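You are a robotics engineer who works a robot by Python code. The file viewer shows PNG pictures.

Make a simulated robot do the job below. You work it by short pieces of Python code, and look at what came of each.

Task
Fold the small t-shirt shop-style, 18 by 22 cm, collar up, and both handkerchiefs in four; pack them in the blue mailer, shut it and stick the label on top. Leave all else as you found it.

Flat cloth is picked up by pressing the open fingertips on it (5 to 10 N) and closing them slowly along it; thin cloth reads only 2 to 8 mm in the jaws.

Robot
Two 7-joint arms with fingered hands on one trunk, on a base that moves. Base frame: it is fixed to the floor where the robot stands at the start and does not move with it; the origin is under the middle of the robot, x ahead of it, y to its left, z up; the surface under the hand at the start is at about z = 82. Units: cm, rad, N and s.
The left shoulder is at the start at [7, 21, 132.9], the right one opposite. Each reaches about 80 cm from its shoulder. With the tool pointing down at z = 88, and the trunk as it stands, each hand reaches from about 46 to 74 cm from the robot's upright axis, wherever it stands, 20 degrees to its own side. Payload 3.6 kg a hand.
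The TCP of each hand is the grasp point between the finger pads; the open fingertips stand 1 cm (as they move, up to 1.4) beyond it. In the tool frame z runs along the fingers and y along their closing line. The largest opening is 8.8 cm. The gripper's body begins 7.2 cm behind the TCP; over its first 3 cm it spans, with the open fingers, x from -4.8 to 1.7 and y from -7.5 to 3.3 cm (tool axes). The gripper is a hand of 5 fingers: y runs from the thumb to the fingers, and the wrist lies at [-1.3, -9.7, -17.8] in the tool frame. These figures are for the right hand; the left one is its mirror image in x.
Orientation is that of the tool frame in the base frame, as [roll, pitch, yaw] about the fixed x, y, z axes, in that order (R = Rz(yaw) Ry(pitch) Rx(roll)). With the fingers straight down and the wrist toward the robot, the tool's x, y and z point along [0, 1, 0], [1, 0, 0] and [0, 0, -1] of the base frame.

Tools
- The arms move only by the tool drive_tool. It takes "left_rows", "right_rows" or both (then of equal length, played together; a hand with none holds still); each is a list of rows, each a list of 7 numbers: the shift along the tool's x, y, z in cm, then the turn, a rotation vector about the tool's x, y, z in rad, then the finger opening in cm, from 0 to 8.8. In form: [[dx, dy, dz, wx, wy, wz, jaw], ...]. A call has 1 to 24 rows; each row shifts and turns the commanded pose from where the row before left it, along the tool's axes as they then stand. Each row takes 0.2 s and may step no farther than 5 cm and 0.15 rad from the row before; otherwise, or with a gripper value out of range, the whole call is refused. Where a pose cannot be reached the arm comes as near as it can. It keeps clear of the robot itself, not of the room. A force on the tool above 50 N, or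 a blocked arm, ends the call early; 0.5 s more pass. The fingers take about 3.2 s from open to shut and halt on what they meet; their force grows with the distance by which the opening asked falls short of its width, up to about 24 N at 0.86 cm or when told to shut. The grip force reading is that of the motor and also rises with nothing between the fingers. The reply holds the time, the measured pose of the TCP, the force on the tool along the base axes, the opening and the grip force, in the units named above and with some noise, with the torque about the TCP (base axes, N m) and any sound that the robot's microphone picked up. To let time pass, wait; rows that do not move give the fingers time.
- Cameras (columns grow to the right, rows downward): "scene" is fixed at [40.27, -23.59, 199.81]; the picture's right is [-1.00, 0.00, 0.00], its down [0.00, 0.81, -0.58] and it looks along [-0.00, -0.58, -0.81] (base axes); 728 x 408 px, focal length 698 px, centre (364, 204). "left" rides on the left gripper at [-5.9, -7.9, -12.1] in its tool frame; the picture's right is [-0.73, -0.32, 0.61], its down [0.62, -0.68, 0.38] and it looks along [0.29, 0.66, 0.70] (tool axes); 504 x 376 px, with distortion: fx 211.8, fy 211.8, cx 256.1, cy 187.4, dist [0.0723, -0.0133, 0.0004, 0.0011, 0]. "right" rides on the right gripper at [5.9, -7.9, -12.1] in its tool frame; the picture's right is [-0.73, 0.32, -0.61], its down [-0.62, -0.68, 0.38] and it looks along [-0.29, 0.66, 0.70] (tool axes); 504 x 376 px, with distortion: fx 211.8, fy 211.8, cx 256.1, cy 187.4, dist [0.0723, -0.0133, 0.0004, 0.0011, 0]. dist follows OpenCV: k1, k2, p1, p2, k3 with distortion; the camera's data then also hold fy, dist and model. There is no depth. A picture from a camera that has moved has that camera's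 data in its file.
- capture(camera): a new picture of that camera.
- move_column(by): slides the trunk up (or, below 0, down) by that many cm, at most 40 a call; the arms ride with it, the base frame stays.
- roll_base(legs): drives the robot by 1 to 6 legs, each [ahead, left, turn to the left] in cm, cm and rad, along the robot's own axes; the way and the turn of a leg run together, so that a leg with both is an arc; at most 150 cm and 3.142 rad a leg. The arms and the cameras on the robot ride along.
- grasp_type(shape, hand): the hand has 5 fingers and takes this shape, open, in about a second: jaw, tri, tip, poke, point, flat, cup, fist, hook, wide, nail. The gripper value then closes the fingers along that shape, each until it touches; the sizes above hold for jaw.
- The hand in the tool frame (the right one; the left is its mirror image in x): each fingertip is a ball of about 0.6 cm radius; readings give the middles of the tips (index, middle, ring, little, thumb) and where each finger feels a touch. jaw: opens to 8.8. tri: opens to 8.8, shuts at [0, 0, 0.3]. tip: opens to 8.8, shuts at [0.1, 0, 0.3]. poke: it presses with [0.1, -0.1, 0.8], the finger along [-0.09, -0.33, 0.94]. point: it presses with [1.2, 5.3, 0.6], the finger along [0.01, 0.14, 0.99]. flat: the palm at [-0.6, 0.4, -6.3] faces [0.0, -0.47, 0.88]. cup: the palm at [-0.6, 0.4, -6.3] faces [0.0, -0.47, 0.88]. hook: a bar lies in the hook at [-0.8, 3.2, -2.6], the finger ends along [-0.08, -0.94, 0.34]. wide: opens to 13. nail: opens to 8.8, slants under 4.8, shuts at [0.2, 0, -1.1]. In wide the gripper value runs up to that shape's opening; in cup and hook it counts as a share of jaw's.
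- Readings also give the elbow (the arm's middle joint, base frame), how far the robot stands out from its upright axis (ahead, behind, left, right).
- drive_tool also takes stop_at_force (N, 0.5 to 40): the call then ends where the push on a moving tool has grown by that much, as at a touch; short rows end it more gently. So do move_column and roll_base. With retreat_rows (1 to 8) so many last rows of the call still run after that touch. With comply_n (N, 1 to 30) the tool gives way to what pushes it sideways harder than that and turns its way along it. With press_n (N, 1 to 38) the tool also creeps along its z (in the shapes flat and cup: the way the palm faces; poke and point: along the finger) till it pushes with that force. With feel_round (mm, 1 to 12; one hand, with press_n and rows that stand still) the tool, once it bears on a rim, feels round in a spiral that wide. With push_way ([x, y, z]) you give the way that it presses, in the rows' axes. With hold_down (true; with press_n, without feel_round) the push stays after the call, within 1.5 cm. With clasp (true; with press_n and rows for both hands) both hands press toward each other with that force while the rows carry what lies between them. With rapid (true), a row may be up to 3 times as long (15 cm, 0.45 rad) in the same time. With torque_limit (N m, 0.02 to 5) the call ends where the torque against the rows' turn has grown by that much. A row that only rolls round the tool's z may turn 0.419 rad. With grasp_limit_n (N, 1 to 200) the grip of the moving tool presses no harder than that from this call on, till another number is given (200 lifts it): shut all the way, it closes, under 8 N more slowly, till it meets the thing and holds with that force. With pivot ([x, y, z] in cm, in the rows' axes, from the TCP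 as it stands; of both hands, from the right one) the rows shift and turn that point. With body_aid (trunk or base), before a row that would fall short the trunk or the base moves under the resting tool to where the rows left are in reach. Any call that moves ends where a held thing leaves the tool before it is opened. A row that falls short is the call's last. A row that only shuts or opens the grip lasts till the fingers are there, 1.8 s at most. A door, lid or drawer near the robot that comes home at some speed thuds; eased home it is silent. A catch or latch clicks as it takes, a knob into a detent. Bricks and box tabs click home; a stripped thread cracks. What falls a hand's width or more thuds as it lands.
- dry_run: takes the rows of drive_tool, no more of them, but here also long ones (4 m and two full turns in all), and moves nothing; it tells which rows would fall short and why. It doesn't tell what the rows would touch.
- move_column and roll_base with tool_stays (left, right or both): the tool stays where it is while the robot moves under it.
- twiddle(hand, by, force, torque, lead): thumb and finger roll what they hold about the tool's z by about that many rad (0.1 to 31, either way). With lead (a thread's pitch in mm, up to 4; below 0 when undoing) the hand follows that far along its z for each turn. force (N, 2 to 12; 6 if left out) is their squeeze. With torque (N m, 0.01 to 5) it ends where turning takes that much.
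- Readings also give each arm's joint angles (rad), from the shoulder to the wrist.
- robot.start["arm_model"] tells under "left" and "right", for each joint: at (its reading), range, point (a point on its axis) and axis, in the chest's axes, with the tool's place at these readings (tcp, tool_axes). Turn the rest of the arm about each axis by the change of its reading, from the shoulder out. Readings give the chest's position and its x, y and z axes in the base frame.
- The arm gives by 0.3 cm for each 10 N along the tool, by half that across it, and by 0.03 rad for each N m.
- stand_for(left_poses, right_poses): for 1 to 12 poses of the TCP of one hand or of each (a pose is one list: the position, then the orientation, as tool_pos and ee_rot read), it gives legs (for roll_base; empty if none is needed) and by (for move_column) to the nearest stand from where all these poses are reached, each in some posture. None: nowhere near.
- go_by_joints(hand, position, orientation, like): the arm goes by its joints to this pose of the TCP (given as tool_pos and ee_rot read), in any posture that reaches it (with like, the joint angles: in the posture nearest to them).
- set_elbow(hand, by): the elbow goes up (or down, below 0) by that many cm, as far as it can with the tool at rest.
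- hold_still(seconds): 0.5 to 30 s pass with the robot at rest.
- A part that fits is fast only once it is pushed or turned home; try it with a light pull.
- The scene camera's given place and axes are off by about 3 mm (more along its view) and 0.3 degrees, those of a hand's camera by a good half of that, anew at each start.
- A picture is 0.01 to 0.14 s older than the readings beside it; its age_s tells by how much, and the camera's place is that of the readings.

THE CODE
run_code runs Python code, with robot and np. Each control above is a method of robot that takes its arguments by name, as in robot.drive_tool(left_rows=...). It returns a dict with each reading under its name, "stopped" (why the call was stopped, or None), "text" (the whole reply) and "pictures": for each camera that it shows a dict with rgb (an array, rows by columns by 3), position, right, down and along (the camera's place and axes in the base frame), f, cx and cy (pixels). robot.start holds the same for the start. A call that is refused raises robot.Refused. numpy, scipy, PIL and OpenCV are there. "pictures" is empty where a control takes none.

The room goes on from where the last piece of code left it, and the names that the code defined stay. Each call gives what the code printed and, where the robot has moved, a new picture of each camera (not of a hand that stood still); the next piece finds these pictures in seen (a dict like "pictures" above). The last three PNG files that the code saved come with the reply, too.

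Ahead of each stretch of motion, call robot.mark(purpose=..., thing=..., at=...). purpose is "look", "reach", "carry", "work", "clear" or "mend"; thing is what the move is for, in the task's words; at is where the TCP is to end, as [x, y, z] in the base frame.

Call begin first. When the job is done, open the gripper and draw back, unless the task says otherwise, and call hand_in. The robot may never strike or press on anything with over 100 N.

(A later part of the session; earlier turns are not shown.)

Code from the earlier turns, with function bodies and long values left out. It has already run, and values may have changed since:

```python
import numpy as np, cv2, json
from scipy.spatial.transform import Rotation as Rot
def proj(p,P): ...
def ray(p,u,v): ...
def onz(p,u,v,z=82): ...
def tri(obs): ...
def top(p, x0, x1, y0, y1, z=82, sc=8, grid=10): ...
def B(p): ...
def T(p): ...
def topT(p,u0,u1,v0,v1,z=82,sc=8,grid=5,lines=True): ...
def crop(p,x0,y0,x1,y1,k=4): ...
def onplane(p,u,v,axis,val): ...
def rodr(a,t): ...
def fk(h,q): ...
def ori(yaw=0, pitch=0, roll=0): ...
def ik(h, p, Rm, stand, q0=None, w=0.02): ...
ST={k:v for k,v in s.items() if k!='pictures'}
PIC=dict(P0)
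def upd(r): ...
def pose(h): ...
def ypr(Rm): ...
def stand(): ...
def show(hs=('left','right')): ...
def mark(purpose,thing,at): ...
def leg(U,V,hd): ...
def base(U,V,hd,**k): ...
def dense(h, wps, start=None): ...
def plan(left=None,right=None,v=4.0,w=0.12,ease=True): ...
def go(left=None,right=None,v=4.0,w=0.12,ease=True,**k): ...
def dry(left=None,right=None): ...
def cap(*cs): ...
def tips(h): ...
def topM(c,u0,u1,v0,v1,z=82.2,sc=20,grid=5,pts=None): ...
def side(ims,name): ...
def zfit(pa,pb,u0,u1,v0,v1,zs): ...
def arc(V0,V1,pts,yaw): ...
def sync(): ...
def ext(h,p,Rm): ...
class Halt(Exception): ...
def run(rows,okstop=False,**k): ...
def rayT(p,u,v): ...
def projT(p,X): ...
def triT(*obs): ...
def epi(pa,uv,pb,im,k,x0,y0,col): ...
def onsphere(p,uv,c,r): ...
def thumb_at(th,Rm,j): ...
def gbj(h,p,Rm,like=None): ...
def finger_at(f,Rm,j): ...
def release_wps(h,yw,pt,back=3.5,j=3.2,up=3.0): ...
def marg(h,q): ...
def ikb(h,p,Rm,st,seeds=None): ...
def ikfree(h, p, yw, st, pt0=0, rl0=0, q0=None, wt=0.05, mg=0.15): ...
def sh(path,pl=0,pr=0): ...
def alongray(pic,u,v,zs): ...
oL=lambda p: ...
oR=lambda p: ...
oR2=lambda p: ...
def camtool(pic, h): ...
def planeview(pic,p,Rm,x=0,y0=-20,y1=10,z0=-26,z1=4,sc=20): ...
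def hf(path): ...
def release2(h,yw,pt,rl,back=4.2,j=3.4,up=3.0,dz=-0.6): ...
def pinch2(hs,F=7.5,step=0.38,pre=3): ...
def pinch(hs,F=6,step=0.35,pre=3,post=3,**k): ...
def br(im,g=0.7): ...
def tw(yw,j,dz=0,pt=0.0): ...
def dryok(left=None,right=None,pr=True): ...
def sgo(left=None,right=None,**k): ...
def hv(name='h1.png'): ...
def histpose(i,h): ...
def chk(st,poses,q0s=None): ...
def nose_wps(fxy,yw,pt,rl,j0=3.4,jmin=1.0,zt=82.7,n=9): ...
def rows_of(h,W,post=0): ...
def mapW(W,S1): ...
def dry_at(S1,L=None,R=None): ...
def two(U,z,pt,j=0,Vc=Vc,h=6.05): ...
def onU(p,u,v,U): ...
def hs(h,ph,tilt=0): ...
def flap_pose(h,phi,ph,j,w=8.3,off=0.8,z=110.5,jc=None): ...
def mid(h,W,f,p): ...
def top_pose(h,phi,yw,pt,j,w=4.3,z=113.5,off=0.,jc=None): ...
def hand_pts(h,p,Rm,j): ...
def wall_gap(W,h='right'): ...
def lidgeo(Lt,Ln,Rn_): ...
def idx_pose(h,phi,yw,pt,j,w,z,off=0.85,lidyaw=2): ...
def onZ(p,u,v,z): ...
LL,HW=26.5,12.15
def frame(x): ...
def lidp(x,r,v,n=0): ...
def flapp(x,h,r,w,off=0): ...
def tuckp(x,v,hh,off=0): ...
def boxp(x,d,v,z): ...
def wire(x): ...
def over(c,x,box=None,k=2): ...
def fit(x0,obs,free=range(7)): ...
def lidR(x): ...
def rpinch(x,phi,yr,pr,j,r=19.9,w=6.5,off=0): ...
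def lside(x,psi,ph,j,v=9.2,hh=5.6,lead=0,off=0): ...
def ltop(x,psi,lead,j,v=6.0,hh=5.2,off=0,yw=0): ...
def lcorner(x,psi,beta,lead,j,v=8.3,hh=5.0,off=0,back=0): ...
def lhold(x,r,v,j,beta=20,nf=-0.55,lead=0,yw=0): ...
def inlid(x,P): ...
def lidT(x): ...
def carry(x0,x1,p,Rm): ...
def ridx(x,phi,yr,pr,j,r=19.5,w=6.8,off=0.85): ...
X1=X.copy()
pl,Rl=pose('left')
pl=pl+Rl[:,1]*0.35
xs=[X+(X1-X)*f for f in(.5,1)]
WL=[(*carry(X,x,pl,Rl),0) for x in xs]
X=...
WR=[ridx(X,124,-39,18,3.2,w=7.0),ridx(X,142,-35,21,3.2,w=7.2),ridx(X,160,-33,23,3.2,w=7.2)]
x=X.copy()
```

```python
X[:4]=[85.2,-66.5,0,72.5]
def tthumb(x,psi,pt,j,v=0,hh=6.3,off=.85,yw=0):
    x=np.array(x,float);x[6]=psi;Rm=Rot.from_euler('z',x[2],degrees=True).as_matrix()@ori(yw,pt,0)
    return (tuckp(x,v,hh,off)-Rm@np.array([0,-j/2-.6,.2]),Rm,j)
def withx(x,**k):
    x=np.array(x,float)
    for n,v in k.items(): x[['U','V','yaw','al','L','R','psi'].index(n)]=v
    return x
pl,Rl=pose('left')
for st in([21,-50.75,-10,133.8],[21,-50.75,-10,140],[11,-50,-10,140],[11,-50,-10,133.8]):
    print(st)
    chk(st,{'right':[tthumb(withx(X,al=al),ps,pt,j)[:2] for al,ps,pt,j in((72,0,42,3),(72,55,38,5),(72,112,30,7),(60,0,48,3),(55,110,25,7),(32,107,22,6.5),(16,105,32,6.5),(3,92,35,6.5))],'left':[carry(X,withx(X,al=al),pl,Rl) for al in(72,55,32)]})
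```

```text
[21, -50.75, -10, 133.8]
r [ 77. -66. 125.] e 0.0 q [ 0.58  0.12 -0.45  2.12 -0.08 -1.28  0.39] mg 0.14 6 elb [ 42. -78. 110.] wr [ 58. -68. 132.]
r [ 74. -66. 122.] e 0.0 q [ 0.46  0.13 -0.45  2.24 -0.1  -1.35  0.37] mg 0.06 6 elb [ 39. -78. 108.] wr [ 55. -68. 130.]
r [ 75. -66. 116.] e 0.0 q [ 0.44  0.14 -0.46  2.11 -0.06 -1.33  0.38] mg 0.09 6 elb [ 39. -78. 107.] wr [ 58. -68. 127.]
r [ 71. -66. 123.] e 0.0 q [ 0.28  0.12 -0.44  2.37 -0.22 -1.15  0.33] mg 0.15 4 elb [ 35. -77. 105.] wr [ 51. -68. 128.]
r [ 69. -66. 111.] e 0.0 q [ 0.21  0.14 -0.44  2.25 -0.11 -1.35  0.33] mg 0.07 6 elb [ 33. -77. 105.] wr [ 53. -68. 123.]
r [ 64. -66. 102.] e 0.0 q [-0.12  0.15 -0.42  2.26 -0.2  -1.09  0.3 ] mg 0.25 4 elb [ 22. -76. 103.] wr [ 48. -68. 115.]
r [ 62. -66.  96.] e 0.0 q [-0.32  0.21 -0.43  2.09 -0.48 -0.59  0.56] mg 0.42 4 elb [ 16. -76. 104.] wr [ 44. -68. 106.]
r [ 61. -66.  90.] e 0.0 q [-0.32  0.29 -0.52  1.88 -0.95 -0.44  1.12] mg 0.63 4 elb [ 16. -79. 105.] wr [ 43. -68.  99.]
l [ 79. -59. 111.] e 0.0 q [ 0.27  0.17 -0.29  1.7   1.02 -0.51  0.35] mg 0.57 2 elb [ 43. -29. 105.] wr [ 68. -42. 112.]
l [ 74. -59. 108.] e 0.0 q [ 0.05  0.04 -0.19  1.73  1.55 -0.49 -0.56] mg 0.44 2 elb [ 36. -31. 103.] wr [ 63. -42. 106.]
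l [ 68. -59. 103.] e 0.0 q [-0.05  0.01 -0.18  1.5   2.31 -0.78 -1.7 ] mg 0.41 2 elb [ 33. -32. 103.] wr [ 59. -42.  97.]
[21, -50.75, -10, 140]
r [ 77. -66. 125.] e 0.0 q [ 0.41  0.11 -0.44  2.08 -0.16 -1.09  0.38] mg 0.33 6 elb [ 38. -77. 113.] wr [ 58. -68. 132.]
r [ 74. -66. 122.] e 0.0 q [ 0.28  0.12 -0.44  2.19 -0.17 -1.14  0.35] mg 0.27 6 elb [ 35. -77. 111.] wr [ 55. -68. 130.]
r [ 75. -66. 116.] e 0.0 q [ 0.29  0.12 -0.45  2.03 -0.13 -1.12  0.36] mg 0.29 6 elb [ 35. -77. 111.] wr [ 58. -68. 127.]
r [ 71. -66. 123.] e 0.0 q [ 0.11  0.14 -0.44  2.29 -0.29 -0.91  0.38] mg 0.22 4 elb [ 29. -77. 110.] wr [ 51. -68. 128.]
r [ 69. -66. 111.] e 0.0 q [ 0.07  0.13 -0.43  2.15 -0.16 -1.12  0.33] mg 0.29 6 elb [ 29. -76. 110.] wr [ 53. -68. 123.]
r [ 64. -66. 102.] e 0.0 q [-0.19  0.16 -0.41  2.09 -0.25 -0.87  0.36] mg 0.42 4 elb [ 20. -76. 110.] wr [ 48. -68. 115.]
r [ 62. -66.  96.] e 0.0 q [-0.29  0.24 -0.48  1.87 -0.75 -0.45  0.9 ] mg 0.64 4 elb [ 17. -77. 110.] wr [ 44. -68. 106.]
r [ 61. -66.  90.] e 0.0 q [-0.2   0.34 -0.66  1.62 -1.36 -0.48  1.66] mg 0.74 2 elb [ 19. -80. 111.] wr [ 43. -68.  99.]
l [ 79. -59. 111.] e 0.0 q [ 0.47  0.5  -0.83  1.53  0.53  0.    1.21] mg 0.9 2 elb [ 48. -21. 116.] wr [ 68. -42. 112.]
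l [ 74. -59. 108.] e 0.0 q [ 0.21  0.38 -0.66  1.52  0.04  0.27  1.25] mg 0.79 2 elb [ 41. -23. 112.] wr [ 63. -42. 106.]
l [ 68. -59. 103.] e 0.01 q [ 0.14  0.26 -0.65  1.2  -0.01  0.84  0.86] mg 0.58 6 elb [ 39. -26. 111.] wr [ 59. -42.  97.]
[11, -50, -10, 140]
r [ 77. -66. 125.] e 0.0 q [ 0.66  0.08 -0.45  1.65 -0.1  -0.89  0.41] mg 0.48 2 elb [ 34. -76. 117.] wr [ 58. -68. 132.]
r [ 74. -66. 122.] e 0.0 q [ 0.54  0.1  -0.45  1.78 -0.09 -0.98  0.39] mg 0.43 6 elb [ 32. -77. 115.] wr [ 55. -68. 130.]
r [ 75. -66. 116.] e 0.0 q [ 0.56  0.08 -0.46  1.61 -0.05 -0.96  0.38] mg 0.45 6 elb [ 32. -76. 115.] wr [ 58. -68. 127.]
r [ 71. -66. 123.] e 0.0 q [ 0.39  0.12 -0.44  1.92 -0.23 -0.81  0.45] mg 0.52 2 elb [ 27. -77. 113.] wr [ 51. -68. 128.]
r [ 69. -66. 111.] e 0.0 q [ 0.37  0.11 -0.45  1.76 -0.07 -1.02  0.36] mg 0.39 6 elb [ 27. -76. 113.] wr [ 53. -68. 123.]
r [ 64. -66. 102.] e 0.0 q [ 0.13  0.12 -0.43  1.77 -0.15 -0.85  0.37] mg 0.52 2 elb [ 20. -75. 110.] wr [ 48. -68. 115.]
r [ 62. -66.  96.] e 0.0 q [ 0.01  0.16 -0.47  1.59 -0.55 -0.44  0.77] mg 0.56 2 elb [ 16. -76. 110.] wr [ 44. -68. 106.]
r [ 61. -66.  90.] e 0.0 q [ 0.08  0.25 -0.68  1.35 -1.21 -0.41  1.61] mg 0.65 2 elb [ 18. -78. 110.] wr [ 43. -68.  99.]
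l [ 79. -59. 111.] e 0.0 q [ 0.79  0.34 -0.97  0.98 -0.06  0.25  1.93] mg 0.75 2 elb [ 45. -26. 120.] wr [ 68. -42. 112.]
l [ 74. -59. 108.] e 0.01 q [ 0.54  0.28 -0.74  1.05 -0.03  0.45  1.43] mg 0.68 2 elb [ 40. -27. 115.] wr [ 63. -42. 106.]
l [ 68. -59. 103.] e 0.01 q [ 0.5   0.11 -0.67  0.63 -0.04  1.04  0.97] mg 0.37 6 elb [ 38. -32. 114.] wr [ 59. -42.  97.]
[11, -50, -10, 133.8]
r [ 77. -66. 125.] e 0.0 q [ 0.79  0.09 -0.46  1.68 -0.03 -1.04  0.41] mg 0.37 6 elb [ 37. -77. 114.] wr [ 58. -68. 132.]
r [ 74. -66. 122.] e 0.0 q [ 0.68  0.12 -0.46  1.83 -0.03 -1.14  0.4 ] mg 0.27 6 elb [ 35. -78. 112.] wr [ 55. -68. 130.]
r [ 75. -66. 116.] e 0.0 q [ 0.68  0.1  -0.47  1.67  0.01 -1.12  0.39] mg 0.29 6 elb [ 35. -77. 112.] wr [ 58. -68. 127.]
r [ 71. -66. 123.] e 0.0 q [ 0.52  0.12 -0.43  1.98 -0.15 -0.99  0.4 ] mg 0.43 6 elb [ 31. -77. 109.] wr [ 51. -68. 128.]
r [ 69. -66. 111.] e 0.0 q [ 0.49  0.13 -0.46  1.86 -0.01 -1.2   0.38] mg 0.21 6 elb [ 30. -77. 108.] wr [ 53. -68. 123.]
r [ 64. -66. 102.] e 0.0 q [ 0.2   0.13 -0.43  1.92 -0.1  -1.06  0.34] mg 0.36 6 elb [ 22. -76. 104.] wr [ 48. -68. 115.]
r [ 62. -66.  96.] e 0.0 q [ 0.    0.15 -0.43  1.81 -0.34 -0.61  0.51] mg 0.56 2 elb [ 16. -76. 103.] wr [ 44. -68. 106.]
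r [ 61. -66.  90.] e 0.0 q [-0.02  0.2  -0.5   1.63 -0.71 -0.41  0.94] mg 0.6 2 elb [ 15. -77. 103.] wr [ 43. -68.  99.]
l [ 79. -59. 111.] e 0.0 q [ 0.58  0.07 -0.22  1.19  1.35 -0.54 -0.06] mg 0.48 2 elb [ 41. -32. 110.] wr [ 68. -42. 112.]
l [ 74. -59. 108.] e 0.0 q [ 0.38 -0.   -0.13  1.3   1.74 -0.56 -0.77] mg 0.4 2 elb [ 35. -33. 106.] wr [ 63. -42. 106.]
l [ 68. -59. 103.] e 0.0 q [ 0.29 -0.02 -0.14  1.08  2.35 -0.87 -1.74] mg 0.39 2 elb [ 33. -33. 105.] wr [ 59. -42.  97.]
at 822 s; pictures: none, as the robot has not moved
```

```python
Rm=lidR(X)@ori(-24,20,0)
WR=[ridx(X,168,-33,24,3.2,w=6.9),ridx(X,135,-29,22,3.2,w=7.2,r=20.5),(lidp(X,23.2,-7.5,7.6)-Rm@np.array([.5,2.6,.35]),Rm,4)]
mark('work','right dust flap of the blue mailer',WR[0][0])
sgo(None,WR[:1],v=0.6,w=0.08,stop_at_force=10,okstop=True);show(('right',))
mark('clear','right dust flap of the blue mailer',WR[-1][0]+[0,0,6])
sgo(None,WR[1:],v=2,w=0.1)
upd(robot.move_column(by=5.8,tool_stays='left'))
show();cap();hv('h1.png')
x=withx(X,R=90)
side([over('left',x).resize((882,658)),over('scene',x,(240,40,520,370),2)],'s1.png')
```

```text
right joints allow a turn about the tool's z of: [0.175, -5.236]|stops so far: 1, the hardest at 50 N
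t 822.9 stand [ 20.97 -50.75 -10.08 133.8 ] stopped None
right [ 75.25 -71.29 109.08] ypr [-39.4  38.4  12.1] F [-2.9  1.3 -0.9] w 3.17 gf 0.0 elb [ 33. -73. 104.] q [ 0.2   0.02 -0.51  1.94 -0.85 -1.16  1.  ]
right joints allow a turn about the tool's z of: [0.524, -5.236]|stops so far: 1, the hardest at 50 N
t 826.7 stand [ 20.97 -50.75 -10.08 139.61] stopped None
left [ 79.06 -58.89 111.15] ypr [ -0.2  20.  -70.1] F [-0.5  0.3  4.2] w 0.86 gf 15.9 elb [ 48. -21. 116.] q [ 0.45  0.51 -0.82  1.57  0.13 -0.03  1.62]
right [ 68.81 -73.69 116.66] ypr [-27.9  35.9   8.7] F [-0.5  0.6 -0.3] w 3.96 gf 0.0 elb [ 28. -79. 110.] q [ 0.07  0.23 -0.46  2.28 -0.55 -1.22  0.8 ]
at 827 s; pictures: scene, right, h1.png, s1.png
```

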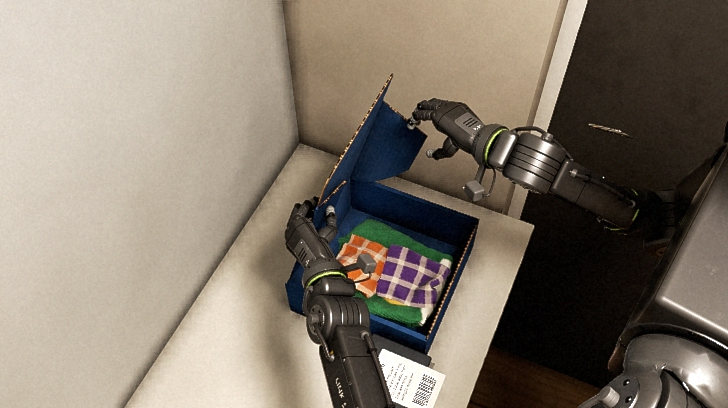

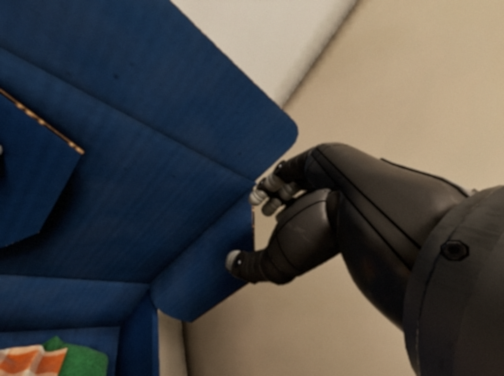

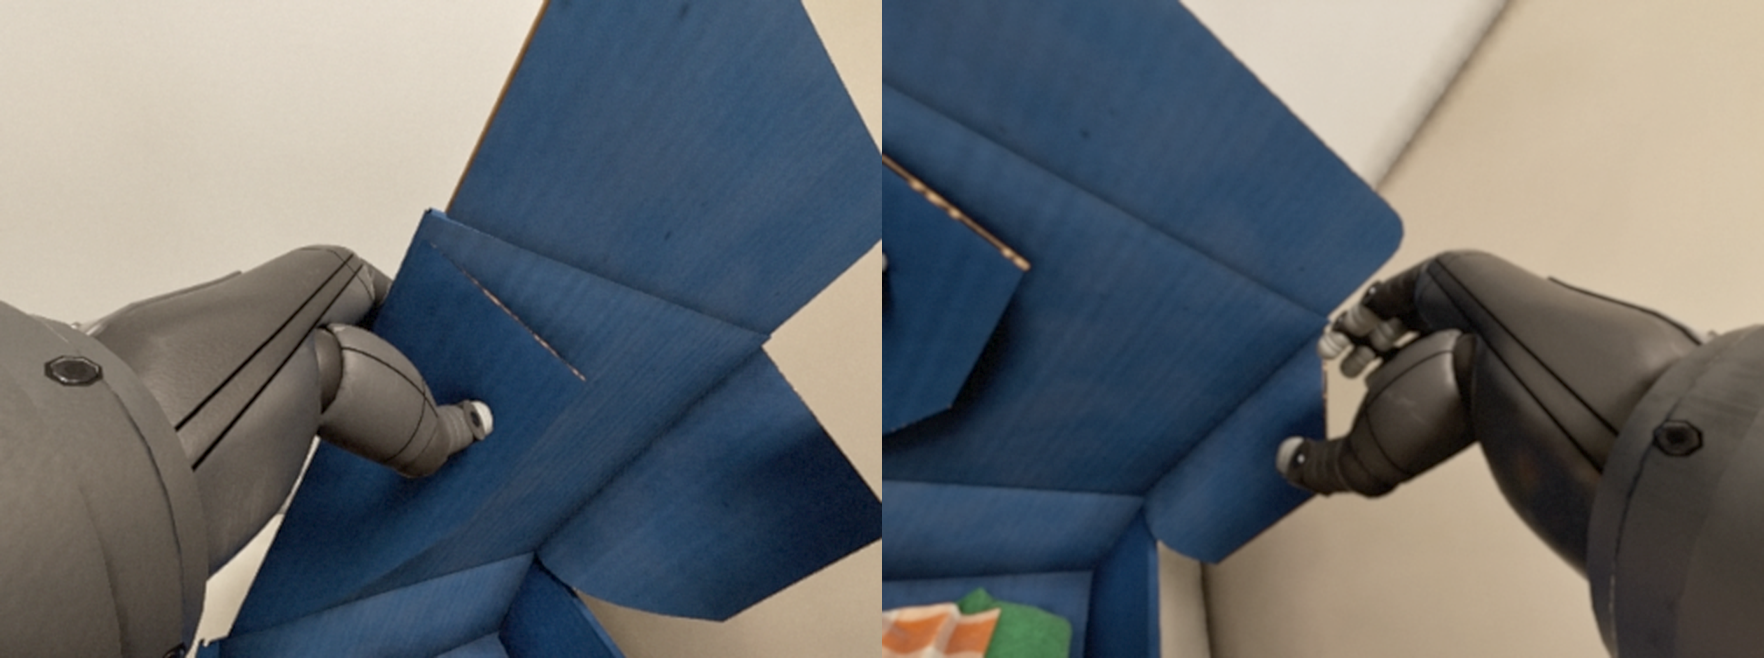

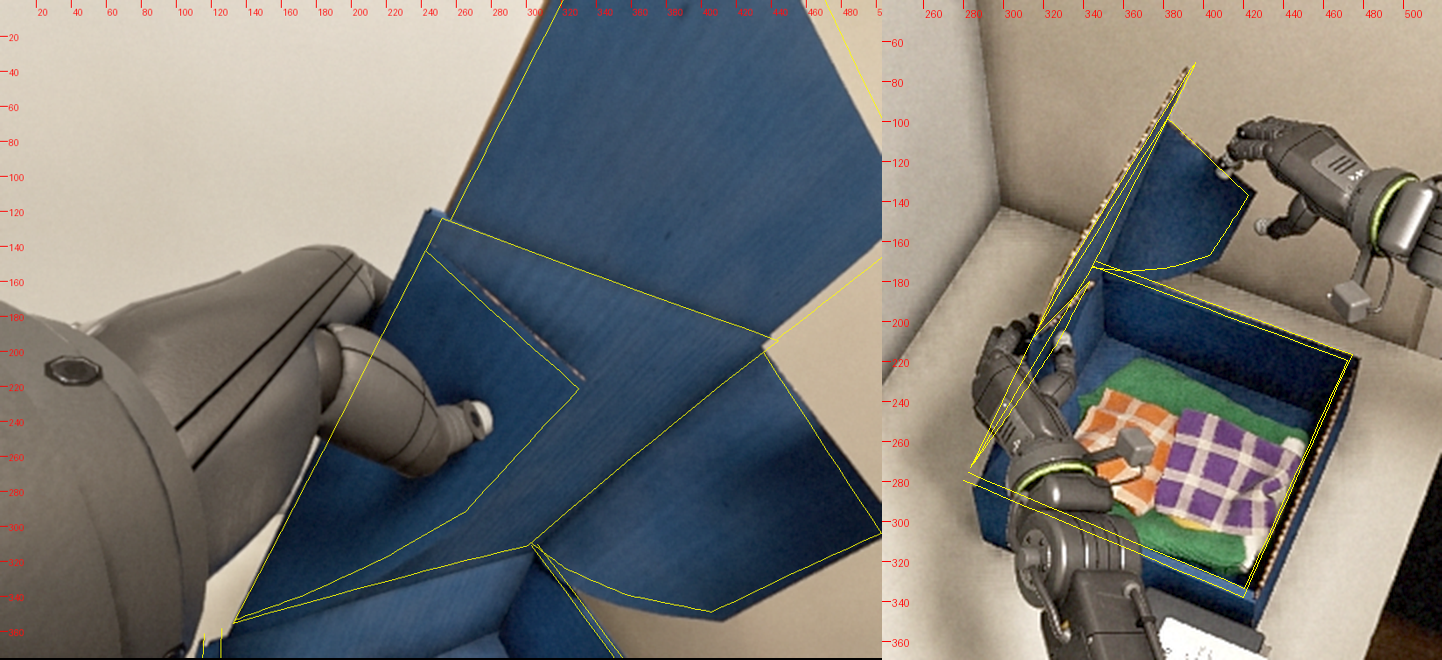

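```python
L,Rr,S=PIC['left'],PIC['right'],PIC['scene']
br(crop(L,220,100,504,376,4)).save('a.png');br(crop(Rr,30,80,320,340,4)).save('b.png');br(crop(S,270,60,490,360,4)).save('c.png')
```

```text
at 827 s; pictures: a.png, b.png, c.png
```

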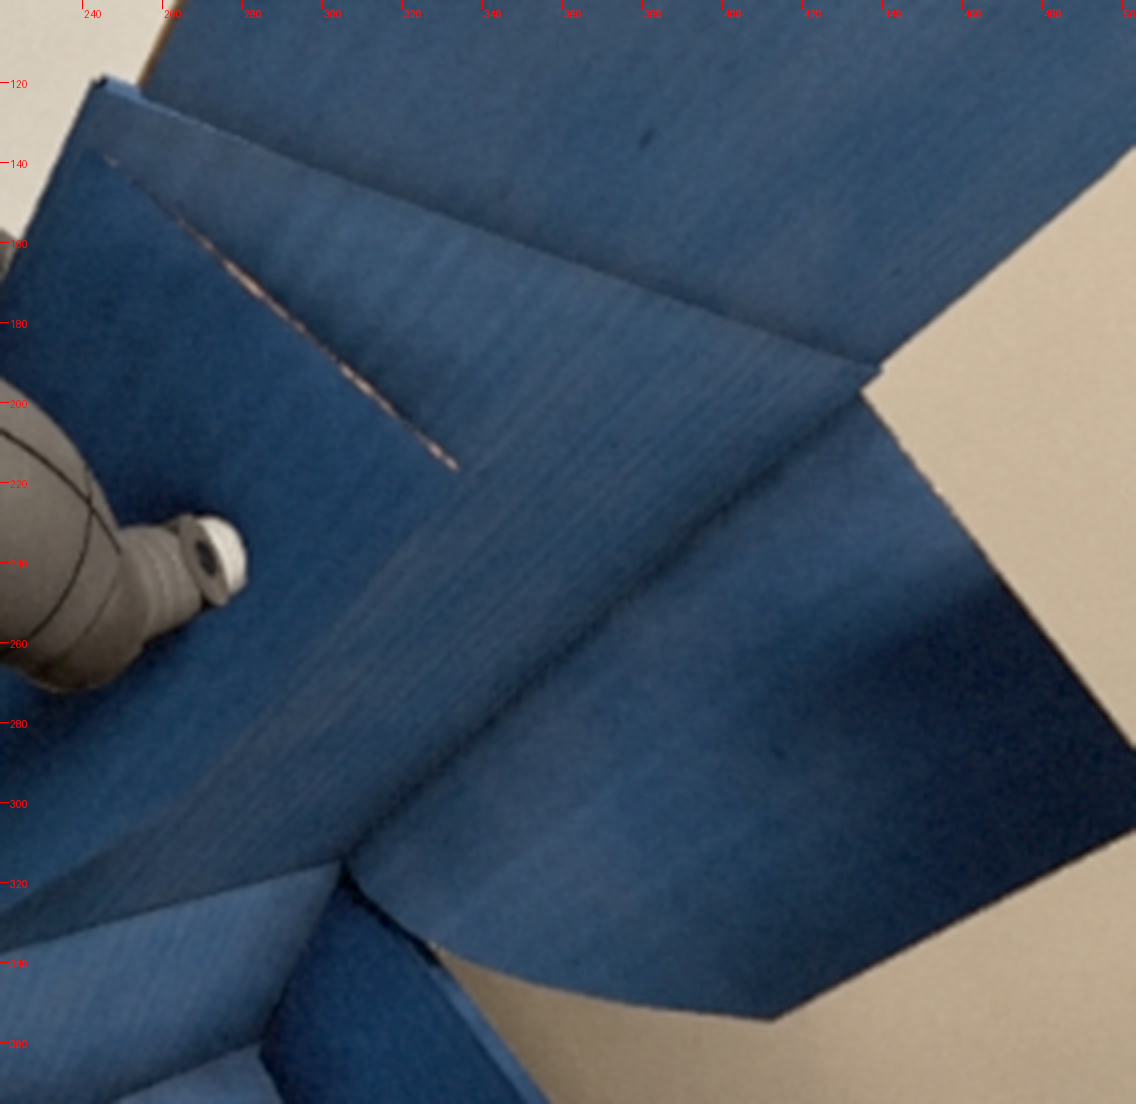

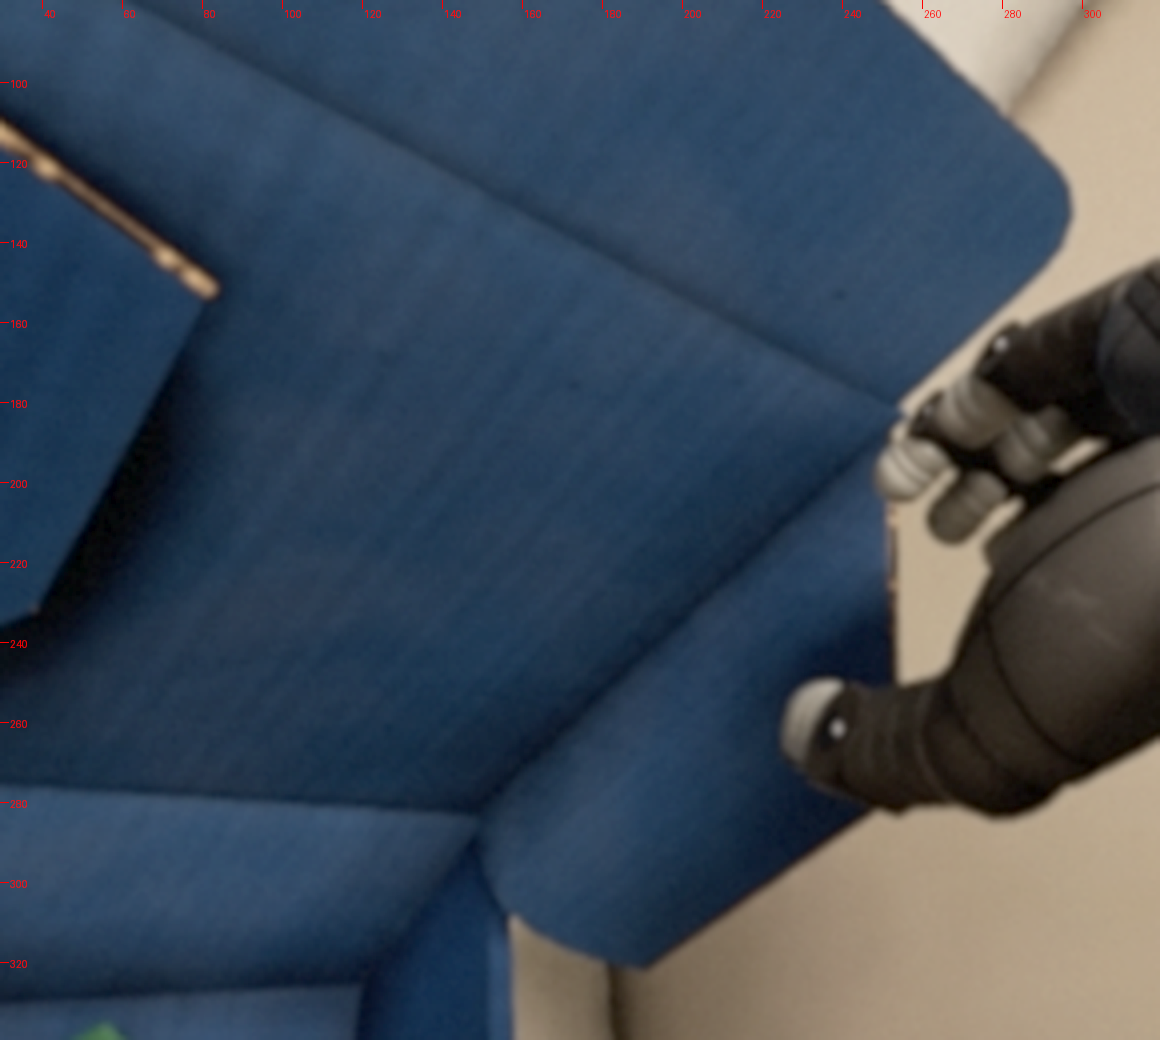

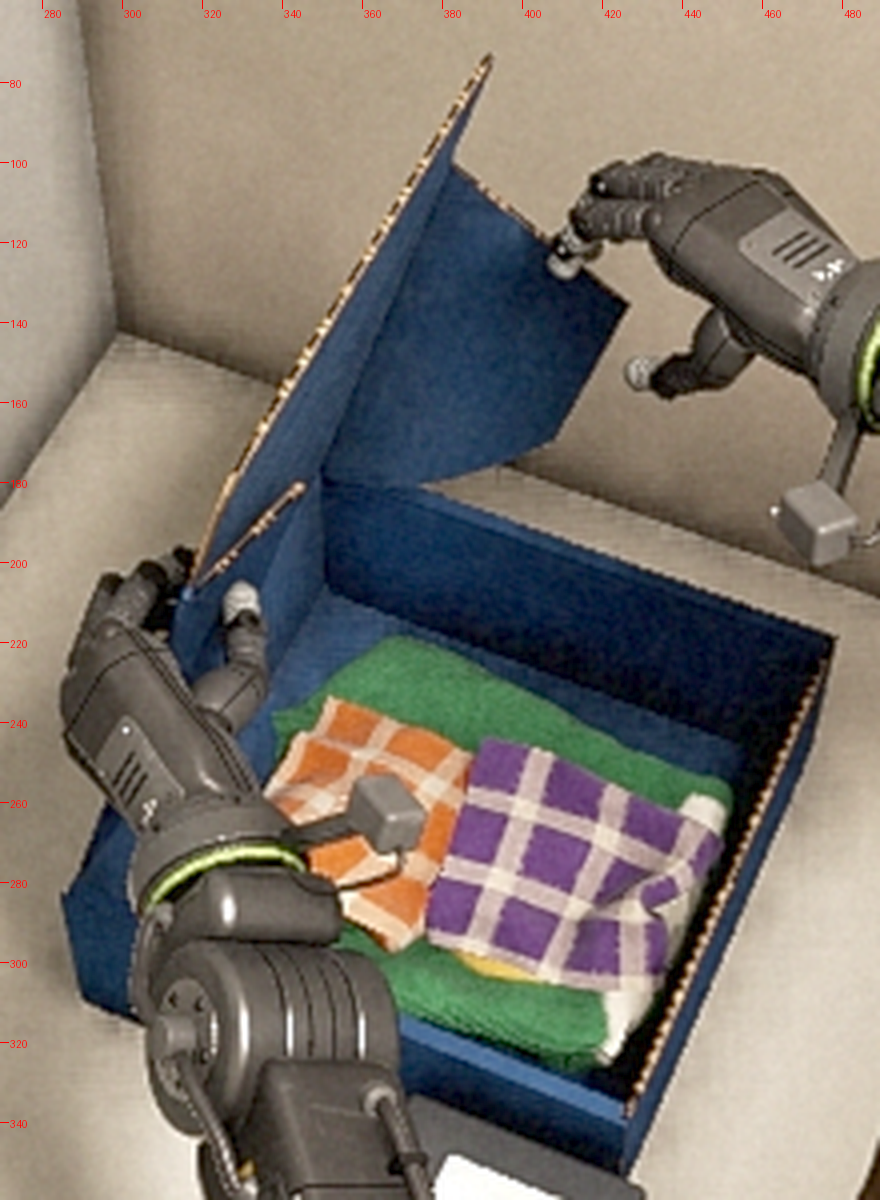

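```python
pts={'Rnotch':[(L,439.5,191.5),(Rr,255,182.5)],'Rhinge':[(L,304.5,314),(Rr,149,283)],'Rfloor':[(L,284,360.5),(Rr,119,325.5)],'Ltip':[(L,333.5,216),(Rr,83,152)],'Rlow':[(L,412,354),(Rr,190,321)],
'Rnotch_s':[(L,439.5,191.5),(S,382,99)],'Rlow_s':[(L,412,354),(S,408,169)],'Ltip_s':[(Rr,83,152),(S,345,181)],'Lnotch_s':[(L,243,119),(S,315.5,208)],'Rhinge_s':[(Rr,149,283),(S,349.5,179)]}
for k,o in pts.items():
    P,e=triT(*o);print(k,P,e,inlid(X,P))
for k,(u,v) in {'BL':(284.5,282.5),'FL':(425.5,338.5),'FR':(478.5,218)}.items(): print(k,onZ(S,u,v,92.2))
for k,(u,v) in {'BLb':(290,309),'FLb':(425,353)}.items(): print(k,onZ(S,u,v,82.1))
print(inlid(X,tips('left')))
```

```text
Rnotch [ 77.51 -78.21 117.63] [0.08, 0.08] [ 26.42 -11.71  -0.27]
Rhinge [ 84.43 -78.44  92.76] [0.04, 0.04] [  0.62 -11.94   0.61]
Rfloor [ 84.1  -78.31  83.33] [0.09, 0.09] [ -8.27 -11.81   3.76]
Ltip [ 77.48 -63.54 113.41] [0.05, 0.05] [22.41  2.96  1.03]
Rlow [ 72.53 -78.71 101.14] [0.03, 0.03] [ 12.19 -12.21   9.44]
Rnotch_s [ 77.27 -77.65 117.7 ] [0.08, 0.08] [ 26.56 -11.15  -0.06]
Rlow_s [ 72.3  -78.63 101.1 ] [0.2, 0.2] [ 12.23 -12.13   9.67]
Ltip_s [ 77.03 -63.35 113.37] [0.27, 0.27] [22.5   3.15  1.47]
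Lnotch_s [ 77.12 -53.85 117.71] [0.05, 0.05] [26.61 12.65  0.08]
Rhinge_s [ 83.44 -77.66  93.63] [0.35, 0.35] [  1.75 -11.16   1.29]
BL [ 84.3 -52.8  92.2]
FL [ 57.9 -53.3  92.2]
FR [ 57.9 -80.1  92.2]
BLb [ 84.2 -52.8  82.1]
FLb [ 57.9 -55.3  82.1]
[[20.19  7.15 -0.6 ]
 [18.78  7.69 -0.62]
 [17.66  8.44 -0.52]
 [16.71  9.88 -0.49]
 [19.59  7.52  1.2 ]]
at 827 s; pictures: none, as the robot has not moved
```

```python
LL=26.1;ZH=92.5
def frame(x):
    Rz=Rot.from_euler('z',x[2],degrees=True).as_matrix();a=np.radians(x[3])
    return np.array([x[0],x[1],ZH]),Rz@np.array([-np.cos(a),0,np.sin(a)]),Rz@np.array([0,1.,0]),Rz@np.array([-np.sin(a),0,-np.cos(a)]),Rz
X=np.array([84.6,-66.2,0.6,74.3,175,89,0])
pl0,Rl0=pose('left');X0=X.copy()
def lcarry(al,lag=0):
    p,Rm=carry(X0,withx(X0,al=al),pl0,Rl0);return (p,Rot.from_euler('y',lag,degrees=True).as_matrix()@Rm,0)
def thl(al,r,v,n,yw,pt,j):
    x=withx(X,al=al);Rm=ori(yw+x[2],pt,0);return (lidp(x,r,v,n)-Rm@np.array([0,-j/2-.6,.2]),Rm,j)
WR=[thl(72,33.8,-3.5,7,-13,40,5),thl(67,35.8,-.5,2.5,-3,40,6.3),thl(63,35.5,.5,-1.6,0,38,7),thl(62,32.3,.5,-1.6,0,38,7)]
WL=[lcarry(a) for a in(72,67,63,62)]
print(inlid(X,tips('right')));chk(stand(),{'right':[w[:2] for w in WR]})
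mark('reach','tuck flap of the blue mailer',WR[-1][0])
sgo(WL,WR,v=[2.5,2.2,2,1.4],w=0.1,stop_at_force=12,okstop=True)
show();cap();hv('h1.png');print([l for l in ST['text'].split('\n') if 'touch' in l])
x=withx(X,al=62)
side([over('right',x).resize((882,658)),over('scene',x,(240,40,520,370),2)],'s1.png')
```

```text
[[ 28.29  -7.96   6.24]
 [ 28.21  -9.21   6.71]
 [ 28.48 -10.39   7.53]
 [ 29.52 -11.39   8.2 ]
 [ 26.44  -6.33  10.81]]
r [ 70. -70. 125.] e 0.0 q [ 0.19  0.01 -0.38  2.35 -0.41 -1.26  0.31] mg 0.16 6 elb [ 33. -73. 110.] wr [ 51. -68. 132.]
r [ 71. -67. 127.] e 0.0 q [ 0.33  0.09 -0.44  2.33 -0.2  -1.32  0.32] mg 0.1 6 elb [ 36. -76. 112.] wr [ 52. -67. 134.]
r [ 73. -66. 128.] e 0.0 q [ 0.44  0.12 -0.46  2.25 -0.11 -1.34  0.36] mg 0.07 6 elb [ 39. -78. 113.] wr [ 54. -67. 136.]
r [ 74. -66. 124.] e 0.0 q [ 0.37  0.11 -0.46  2.19 -0.14 -1.22  0.36] mg 0.19 6 elb [ 37. -77. 112.] wr [ 55. -67. 133.]
left joints allow a turn about the tool's z of: [5.061, -3.665]|right joints allow a turn about the tool's z of: [0.524, -5.061]|stops so far: 1, the hardest at 50 N
t 834.7 stand [ 20.97 -50.75 -10.08 139.61] stopped None
left [ 75.12 -58.91 109.55] ypr [ -0.   32.2 -69.9] F [0.1 1.7 4.1] w 0.81 gf 15.8 elb [ 43. -22. 112.] q [ 0.24  0.42 -0.66  1.59 -0.02  0.14  1.42]
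right [ 73.96 -65.72 124.53] ypr [ 0.2 38.1  0.3] F [-1.1  1.2  0. ] w 6.93 gf 0.0 elb [ 38. -81. 113.] q [ 0.43  0.23 -0.55  2.21 -0.13 -1.25  0.51]
['left_touch: [[-0.46, 0.38, 0.29], [1.0, 0.34, 0.23], [2.32, 0.19, -0.03], [3.47, 0.16, -0.99], [0.05, -0.6, 0.21]]']
at 835 s; pictures: scene, right, left, h1.png, s1.png
```

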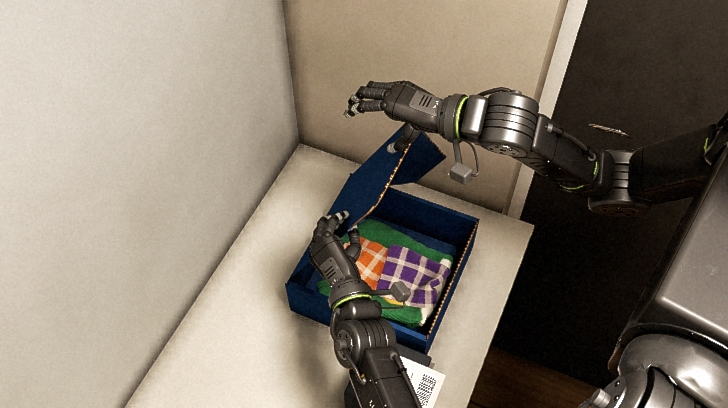

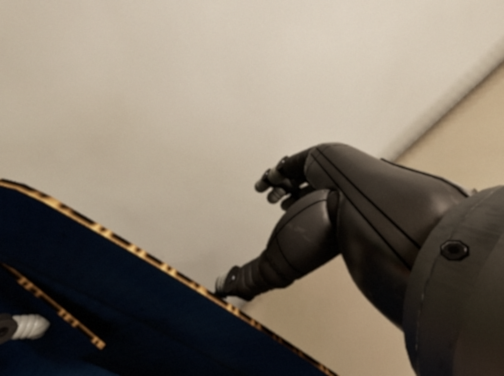

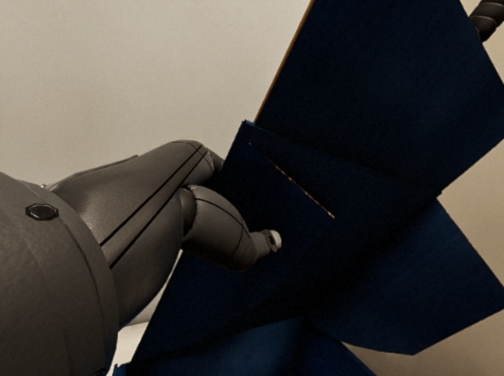

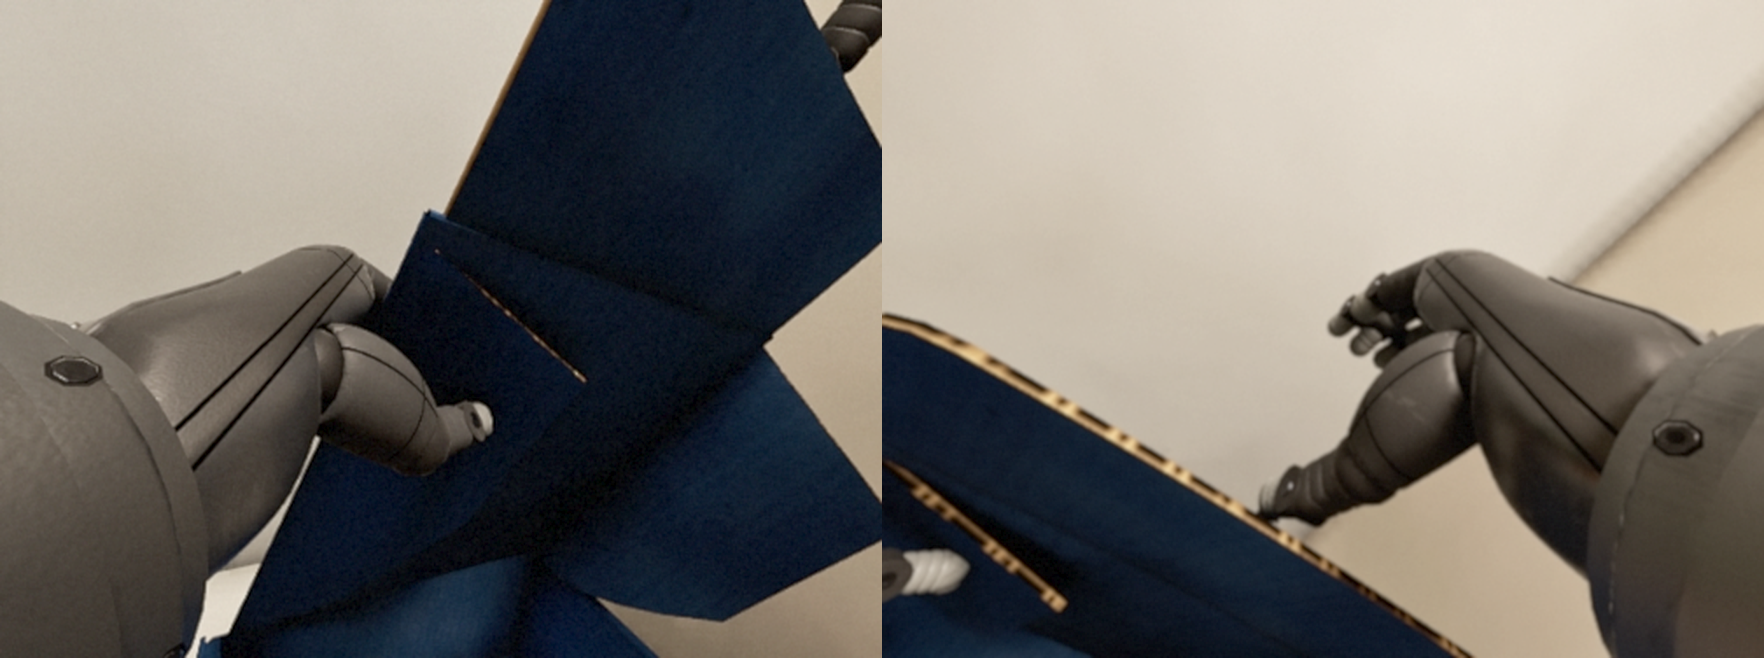

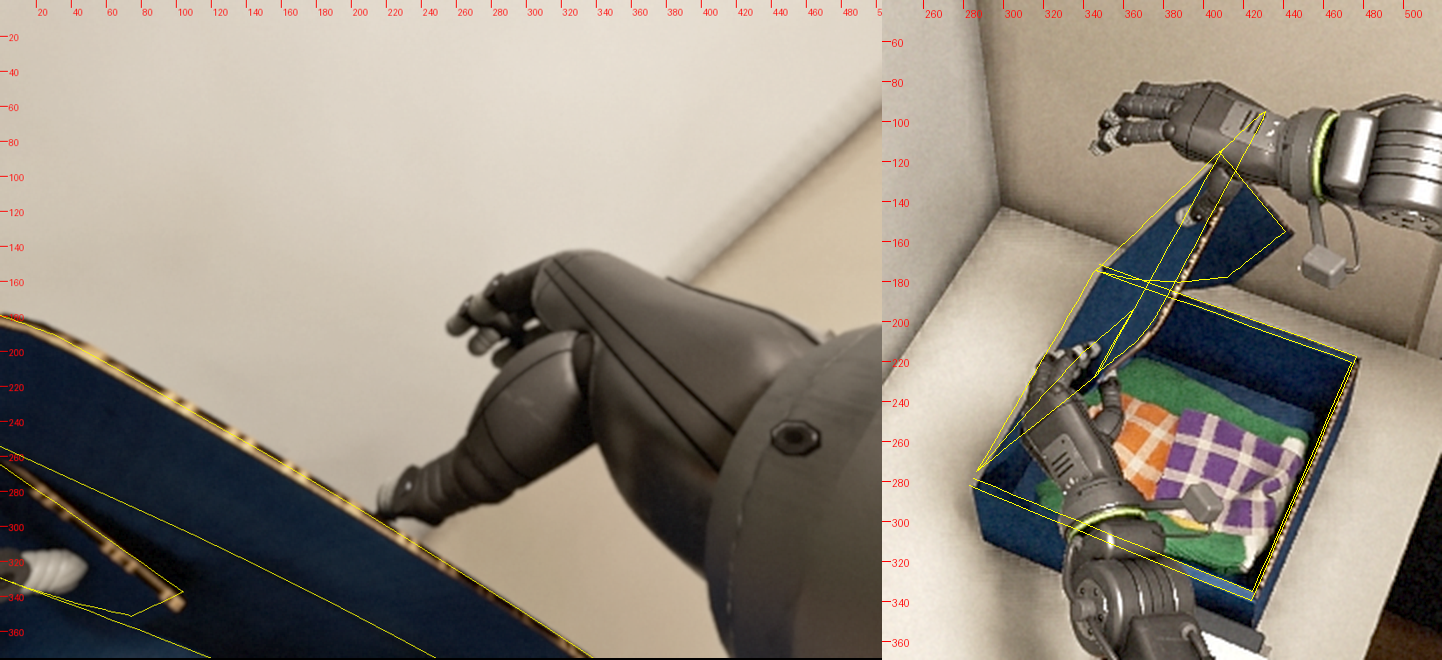

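```python
seq=((62,15,37,6.2,1.25),(61,38,35,6.2,1.05),(59,62,32,6.2,.9),(56,85,28,6.1,.8),(52,104,23,6.0,.75))
WR=[tthumb(withx(X,al=al),ps,pt,7,v=.5,hh=hh,off=off) for al,ps,pt,hh,off in seq]
WL=[lcarry(s[0]) for s in seq]
chk(stand(),{'right':[w[:2] for w in WR]})
mark('work','tuck flap of the blue mailer',WR[-1][0])
sgo(WL,WR,v=1.0,w=0.08,stop_at_force=12,okstop=True)
show();cap();hv('h1.png');print([l for l in ST['text'].split('\n') if 'touch' in l])
x=withx(X,al=52,psi=104)
side([over('left',x).resize((882,658)),over('scene',x,(240,40,520,370),2)],'s1.png')
```

```text
r [ 72. -66. 124.] e 0.0 q [ 0.31  0.12 -0.46  2.25 -0.15 -1.24  0.34] mg 0.17 6 elb [ 35. -77. 111.] wr [ 54. -67. 132.]
r [ 70. -66. 121.] e 0.0 q [ 0.21  0.12 -0.45  2.3  -0.17 -1.23  0.32] mg 0.18 6 elb [ 32. -76. 110.] wr [ 52. -67. 130.]
r [ 68. -66. 118.] e 0.0 q [ 0.11  0.12 -0.45  2.31 -0.19 -1.19  0.31] mg 0.21 4 elb [ 29. -76. 110.] wr [ 51. -67. 128.]
r [ 68. -66. 114.] e 0.0 q [ 0.05  0.13 -0.44  2.26 -0.18 -1.16  0.31] mg 0.25 6 elb [ 28. -76. 109.] wr [ 51. -67. 125.]
r [ 68. -66. 111.] e 0.0 q [ 0.05  0.13 -0.44  2.18 -0.16 -1.16  0.32] mg 0.25 6 elb [ 28. -76. 109.] wr [ 52. -67. 123.]
left joints allow a turn about the tool's z of: [4.712, -1.92]|right joints allow a turn about the tool's z of: [0.698, -5.061]|stops so far: 1, the hardest at 50 N
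t 841.9 stand [ 20.97 -50.75 -10.08 139.58] stopped None
left [ 72.5  -59.02 107.55] ypr [ -1.1  42.5 -68.8] F [ 2.   1.5 -4.8] w 0.7 gf 15.6 elb [ 40. -23. 111.] q [ 0.14  0.36 -0.61  1.54 -0.06  0.34  1.22]
right [ 67.88 -66.05 110.77] ypr [ 0.8 22.5 -0.3] F [-2.  -1.2  4.9] w 7.02 gf 0.2 elb [ 30. -82. 111.] q [ 0.16  0.33 -0.6   2.2  -0.14 -1.23  0.55]
['left_touch: [[-0.53, 0.2, 0.16], [1.05, 0.23, 0.25], [2.38, 0.34, 0.04], [3.55, 0.31, -1.01], [0.0, -0.82, 0.2]]', 'right_touch: [-, -, -, -, [-0.05, -3.94, 0.8]]']
at 842 s; pictures: scene, right, left, h1.png, s1.png
```

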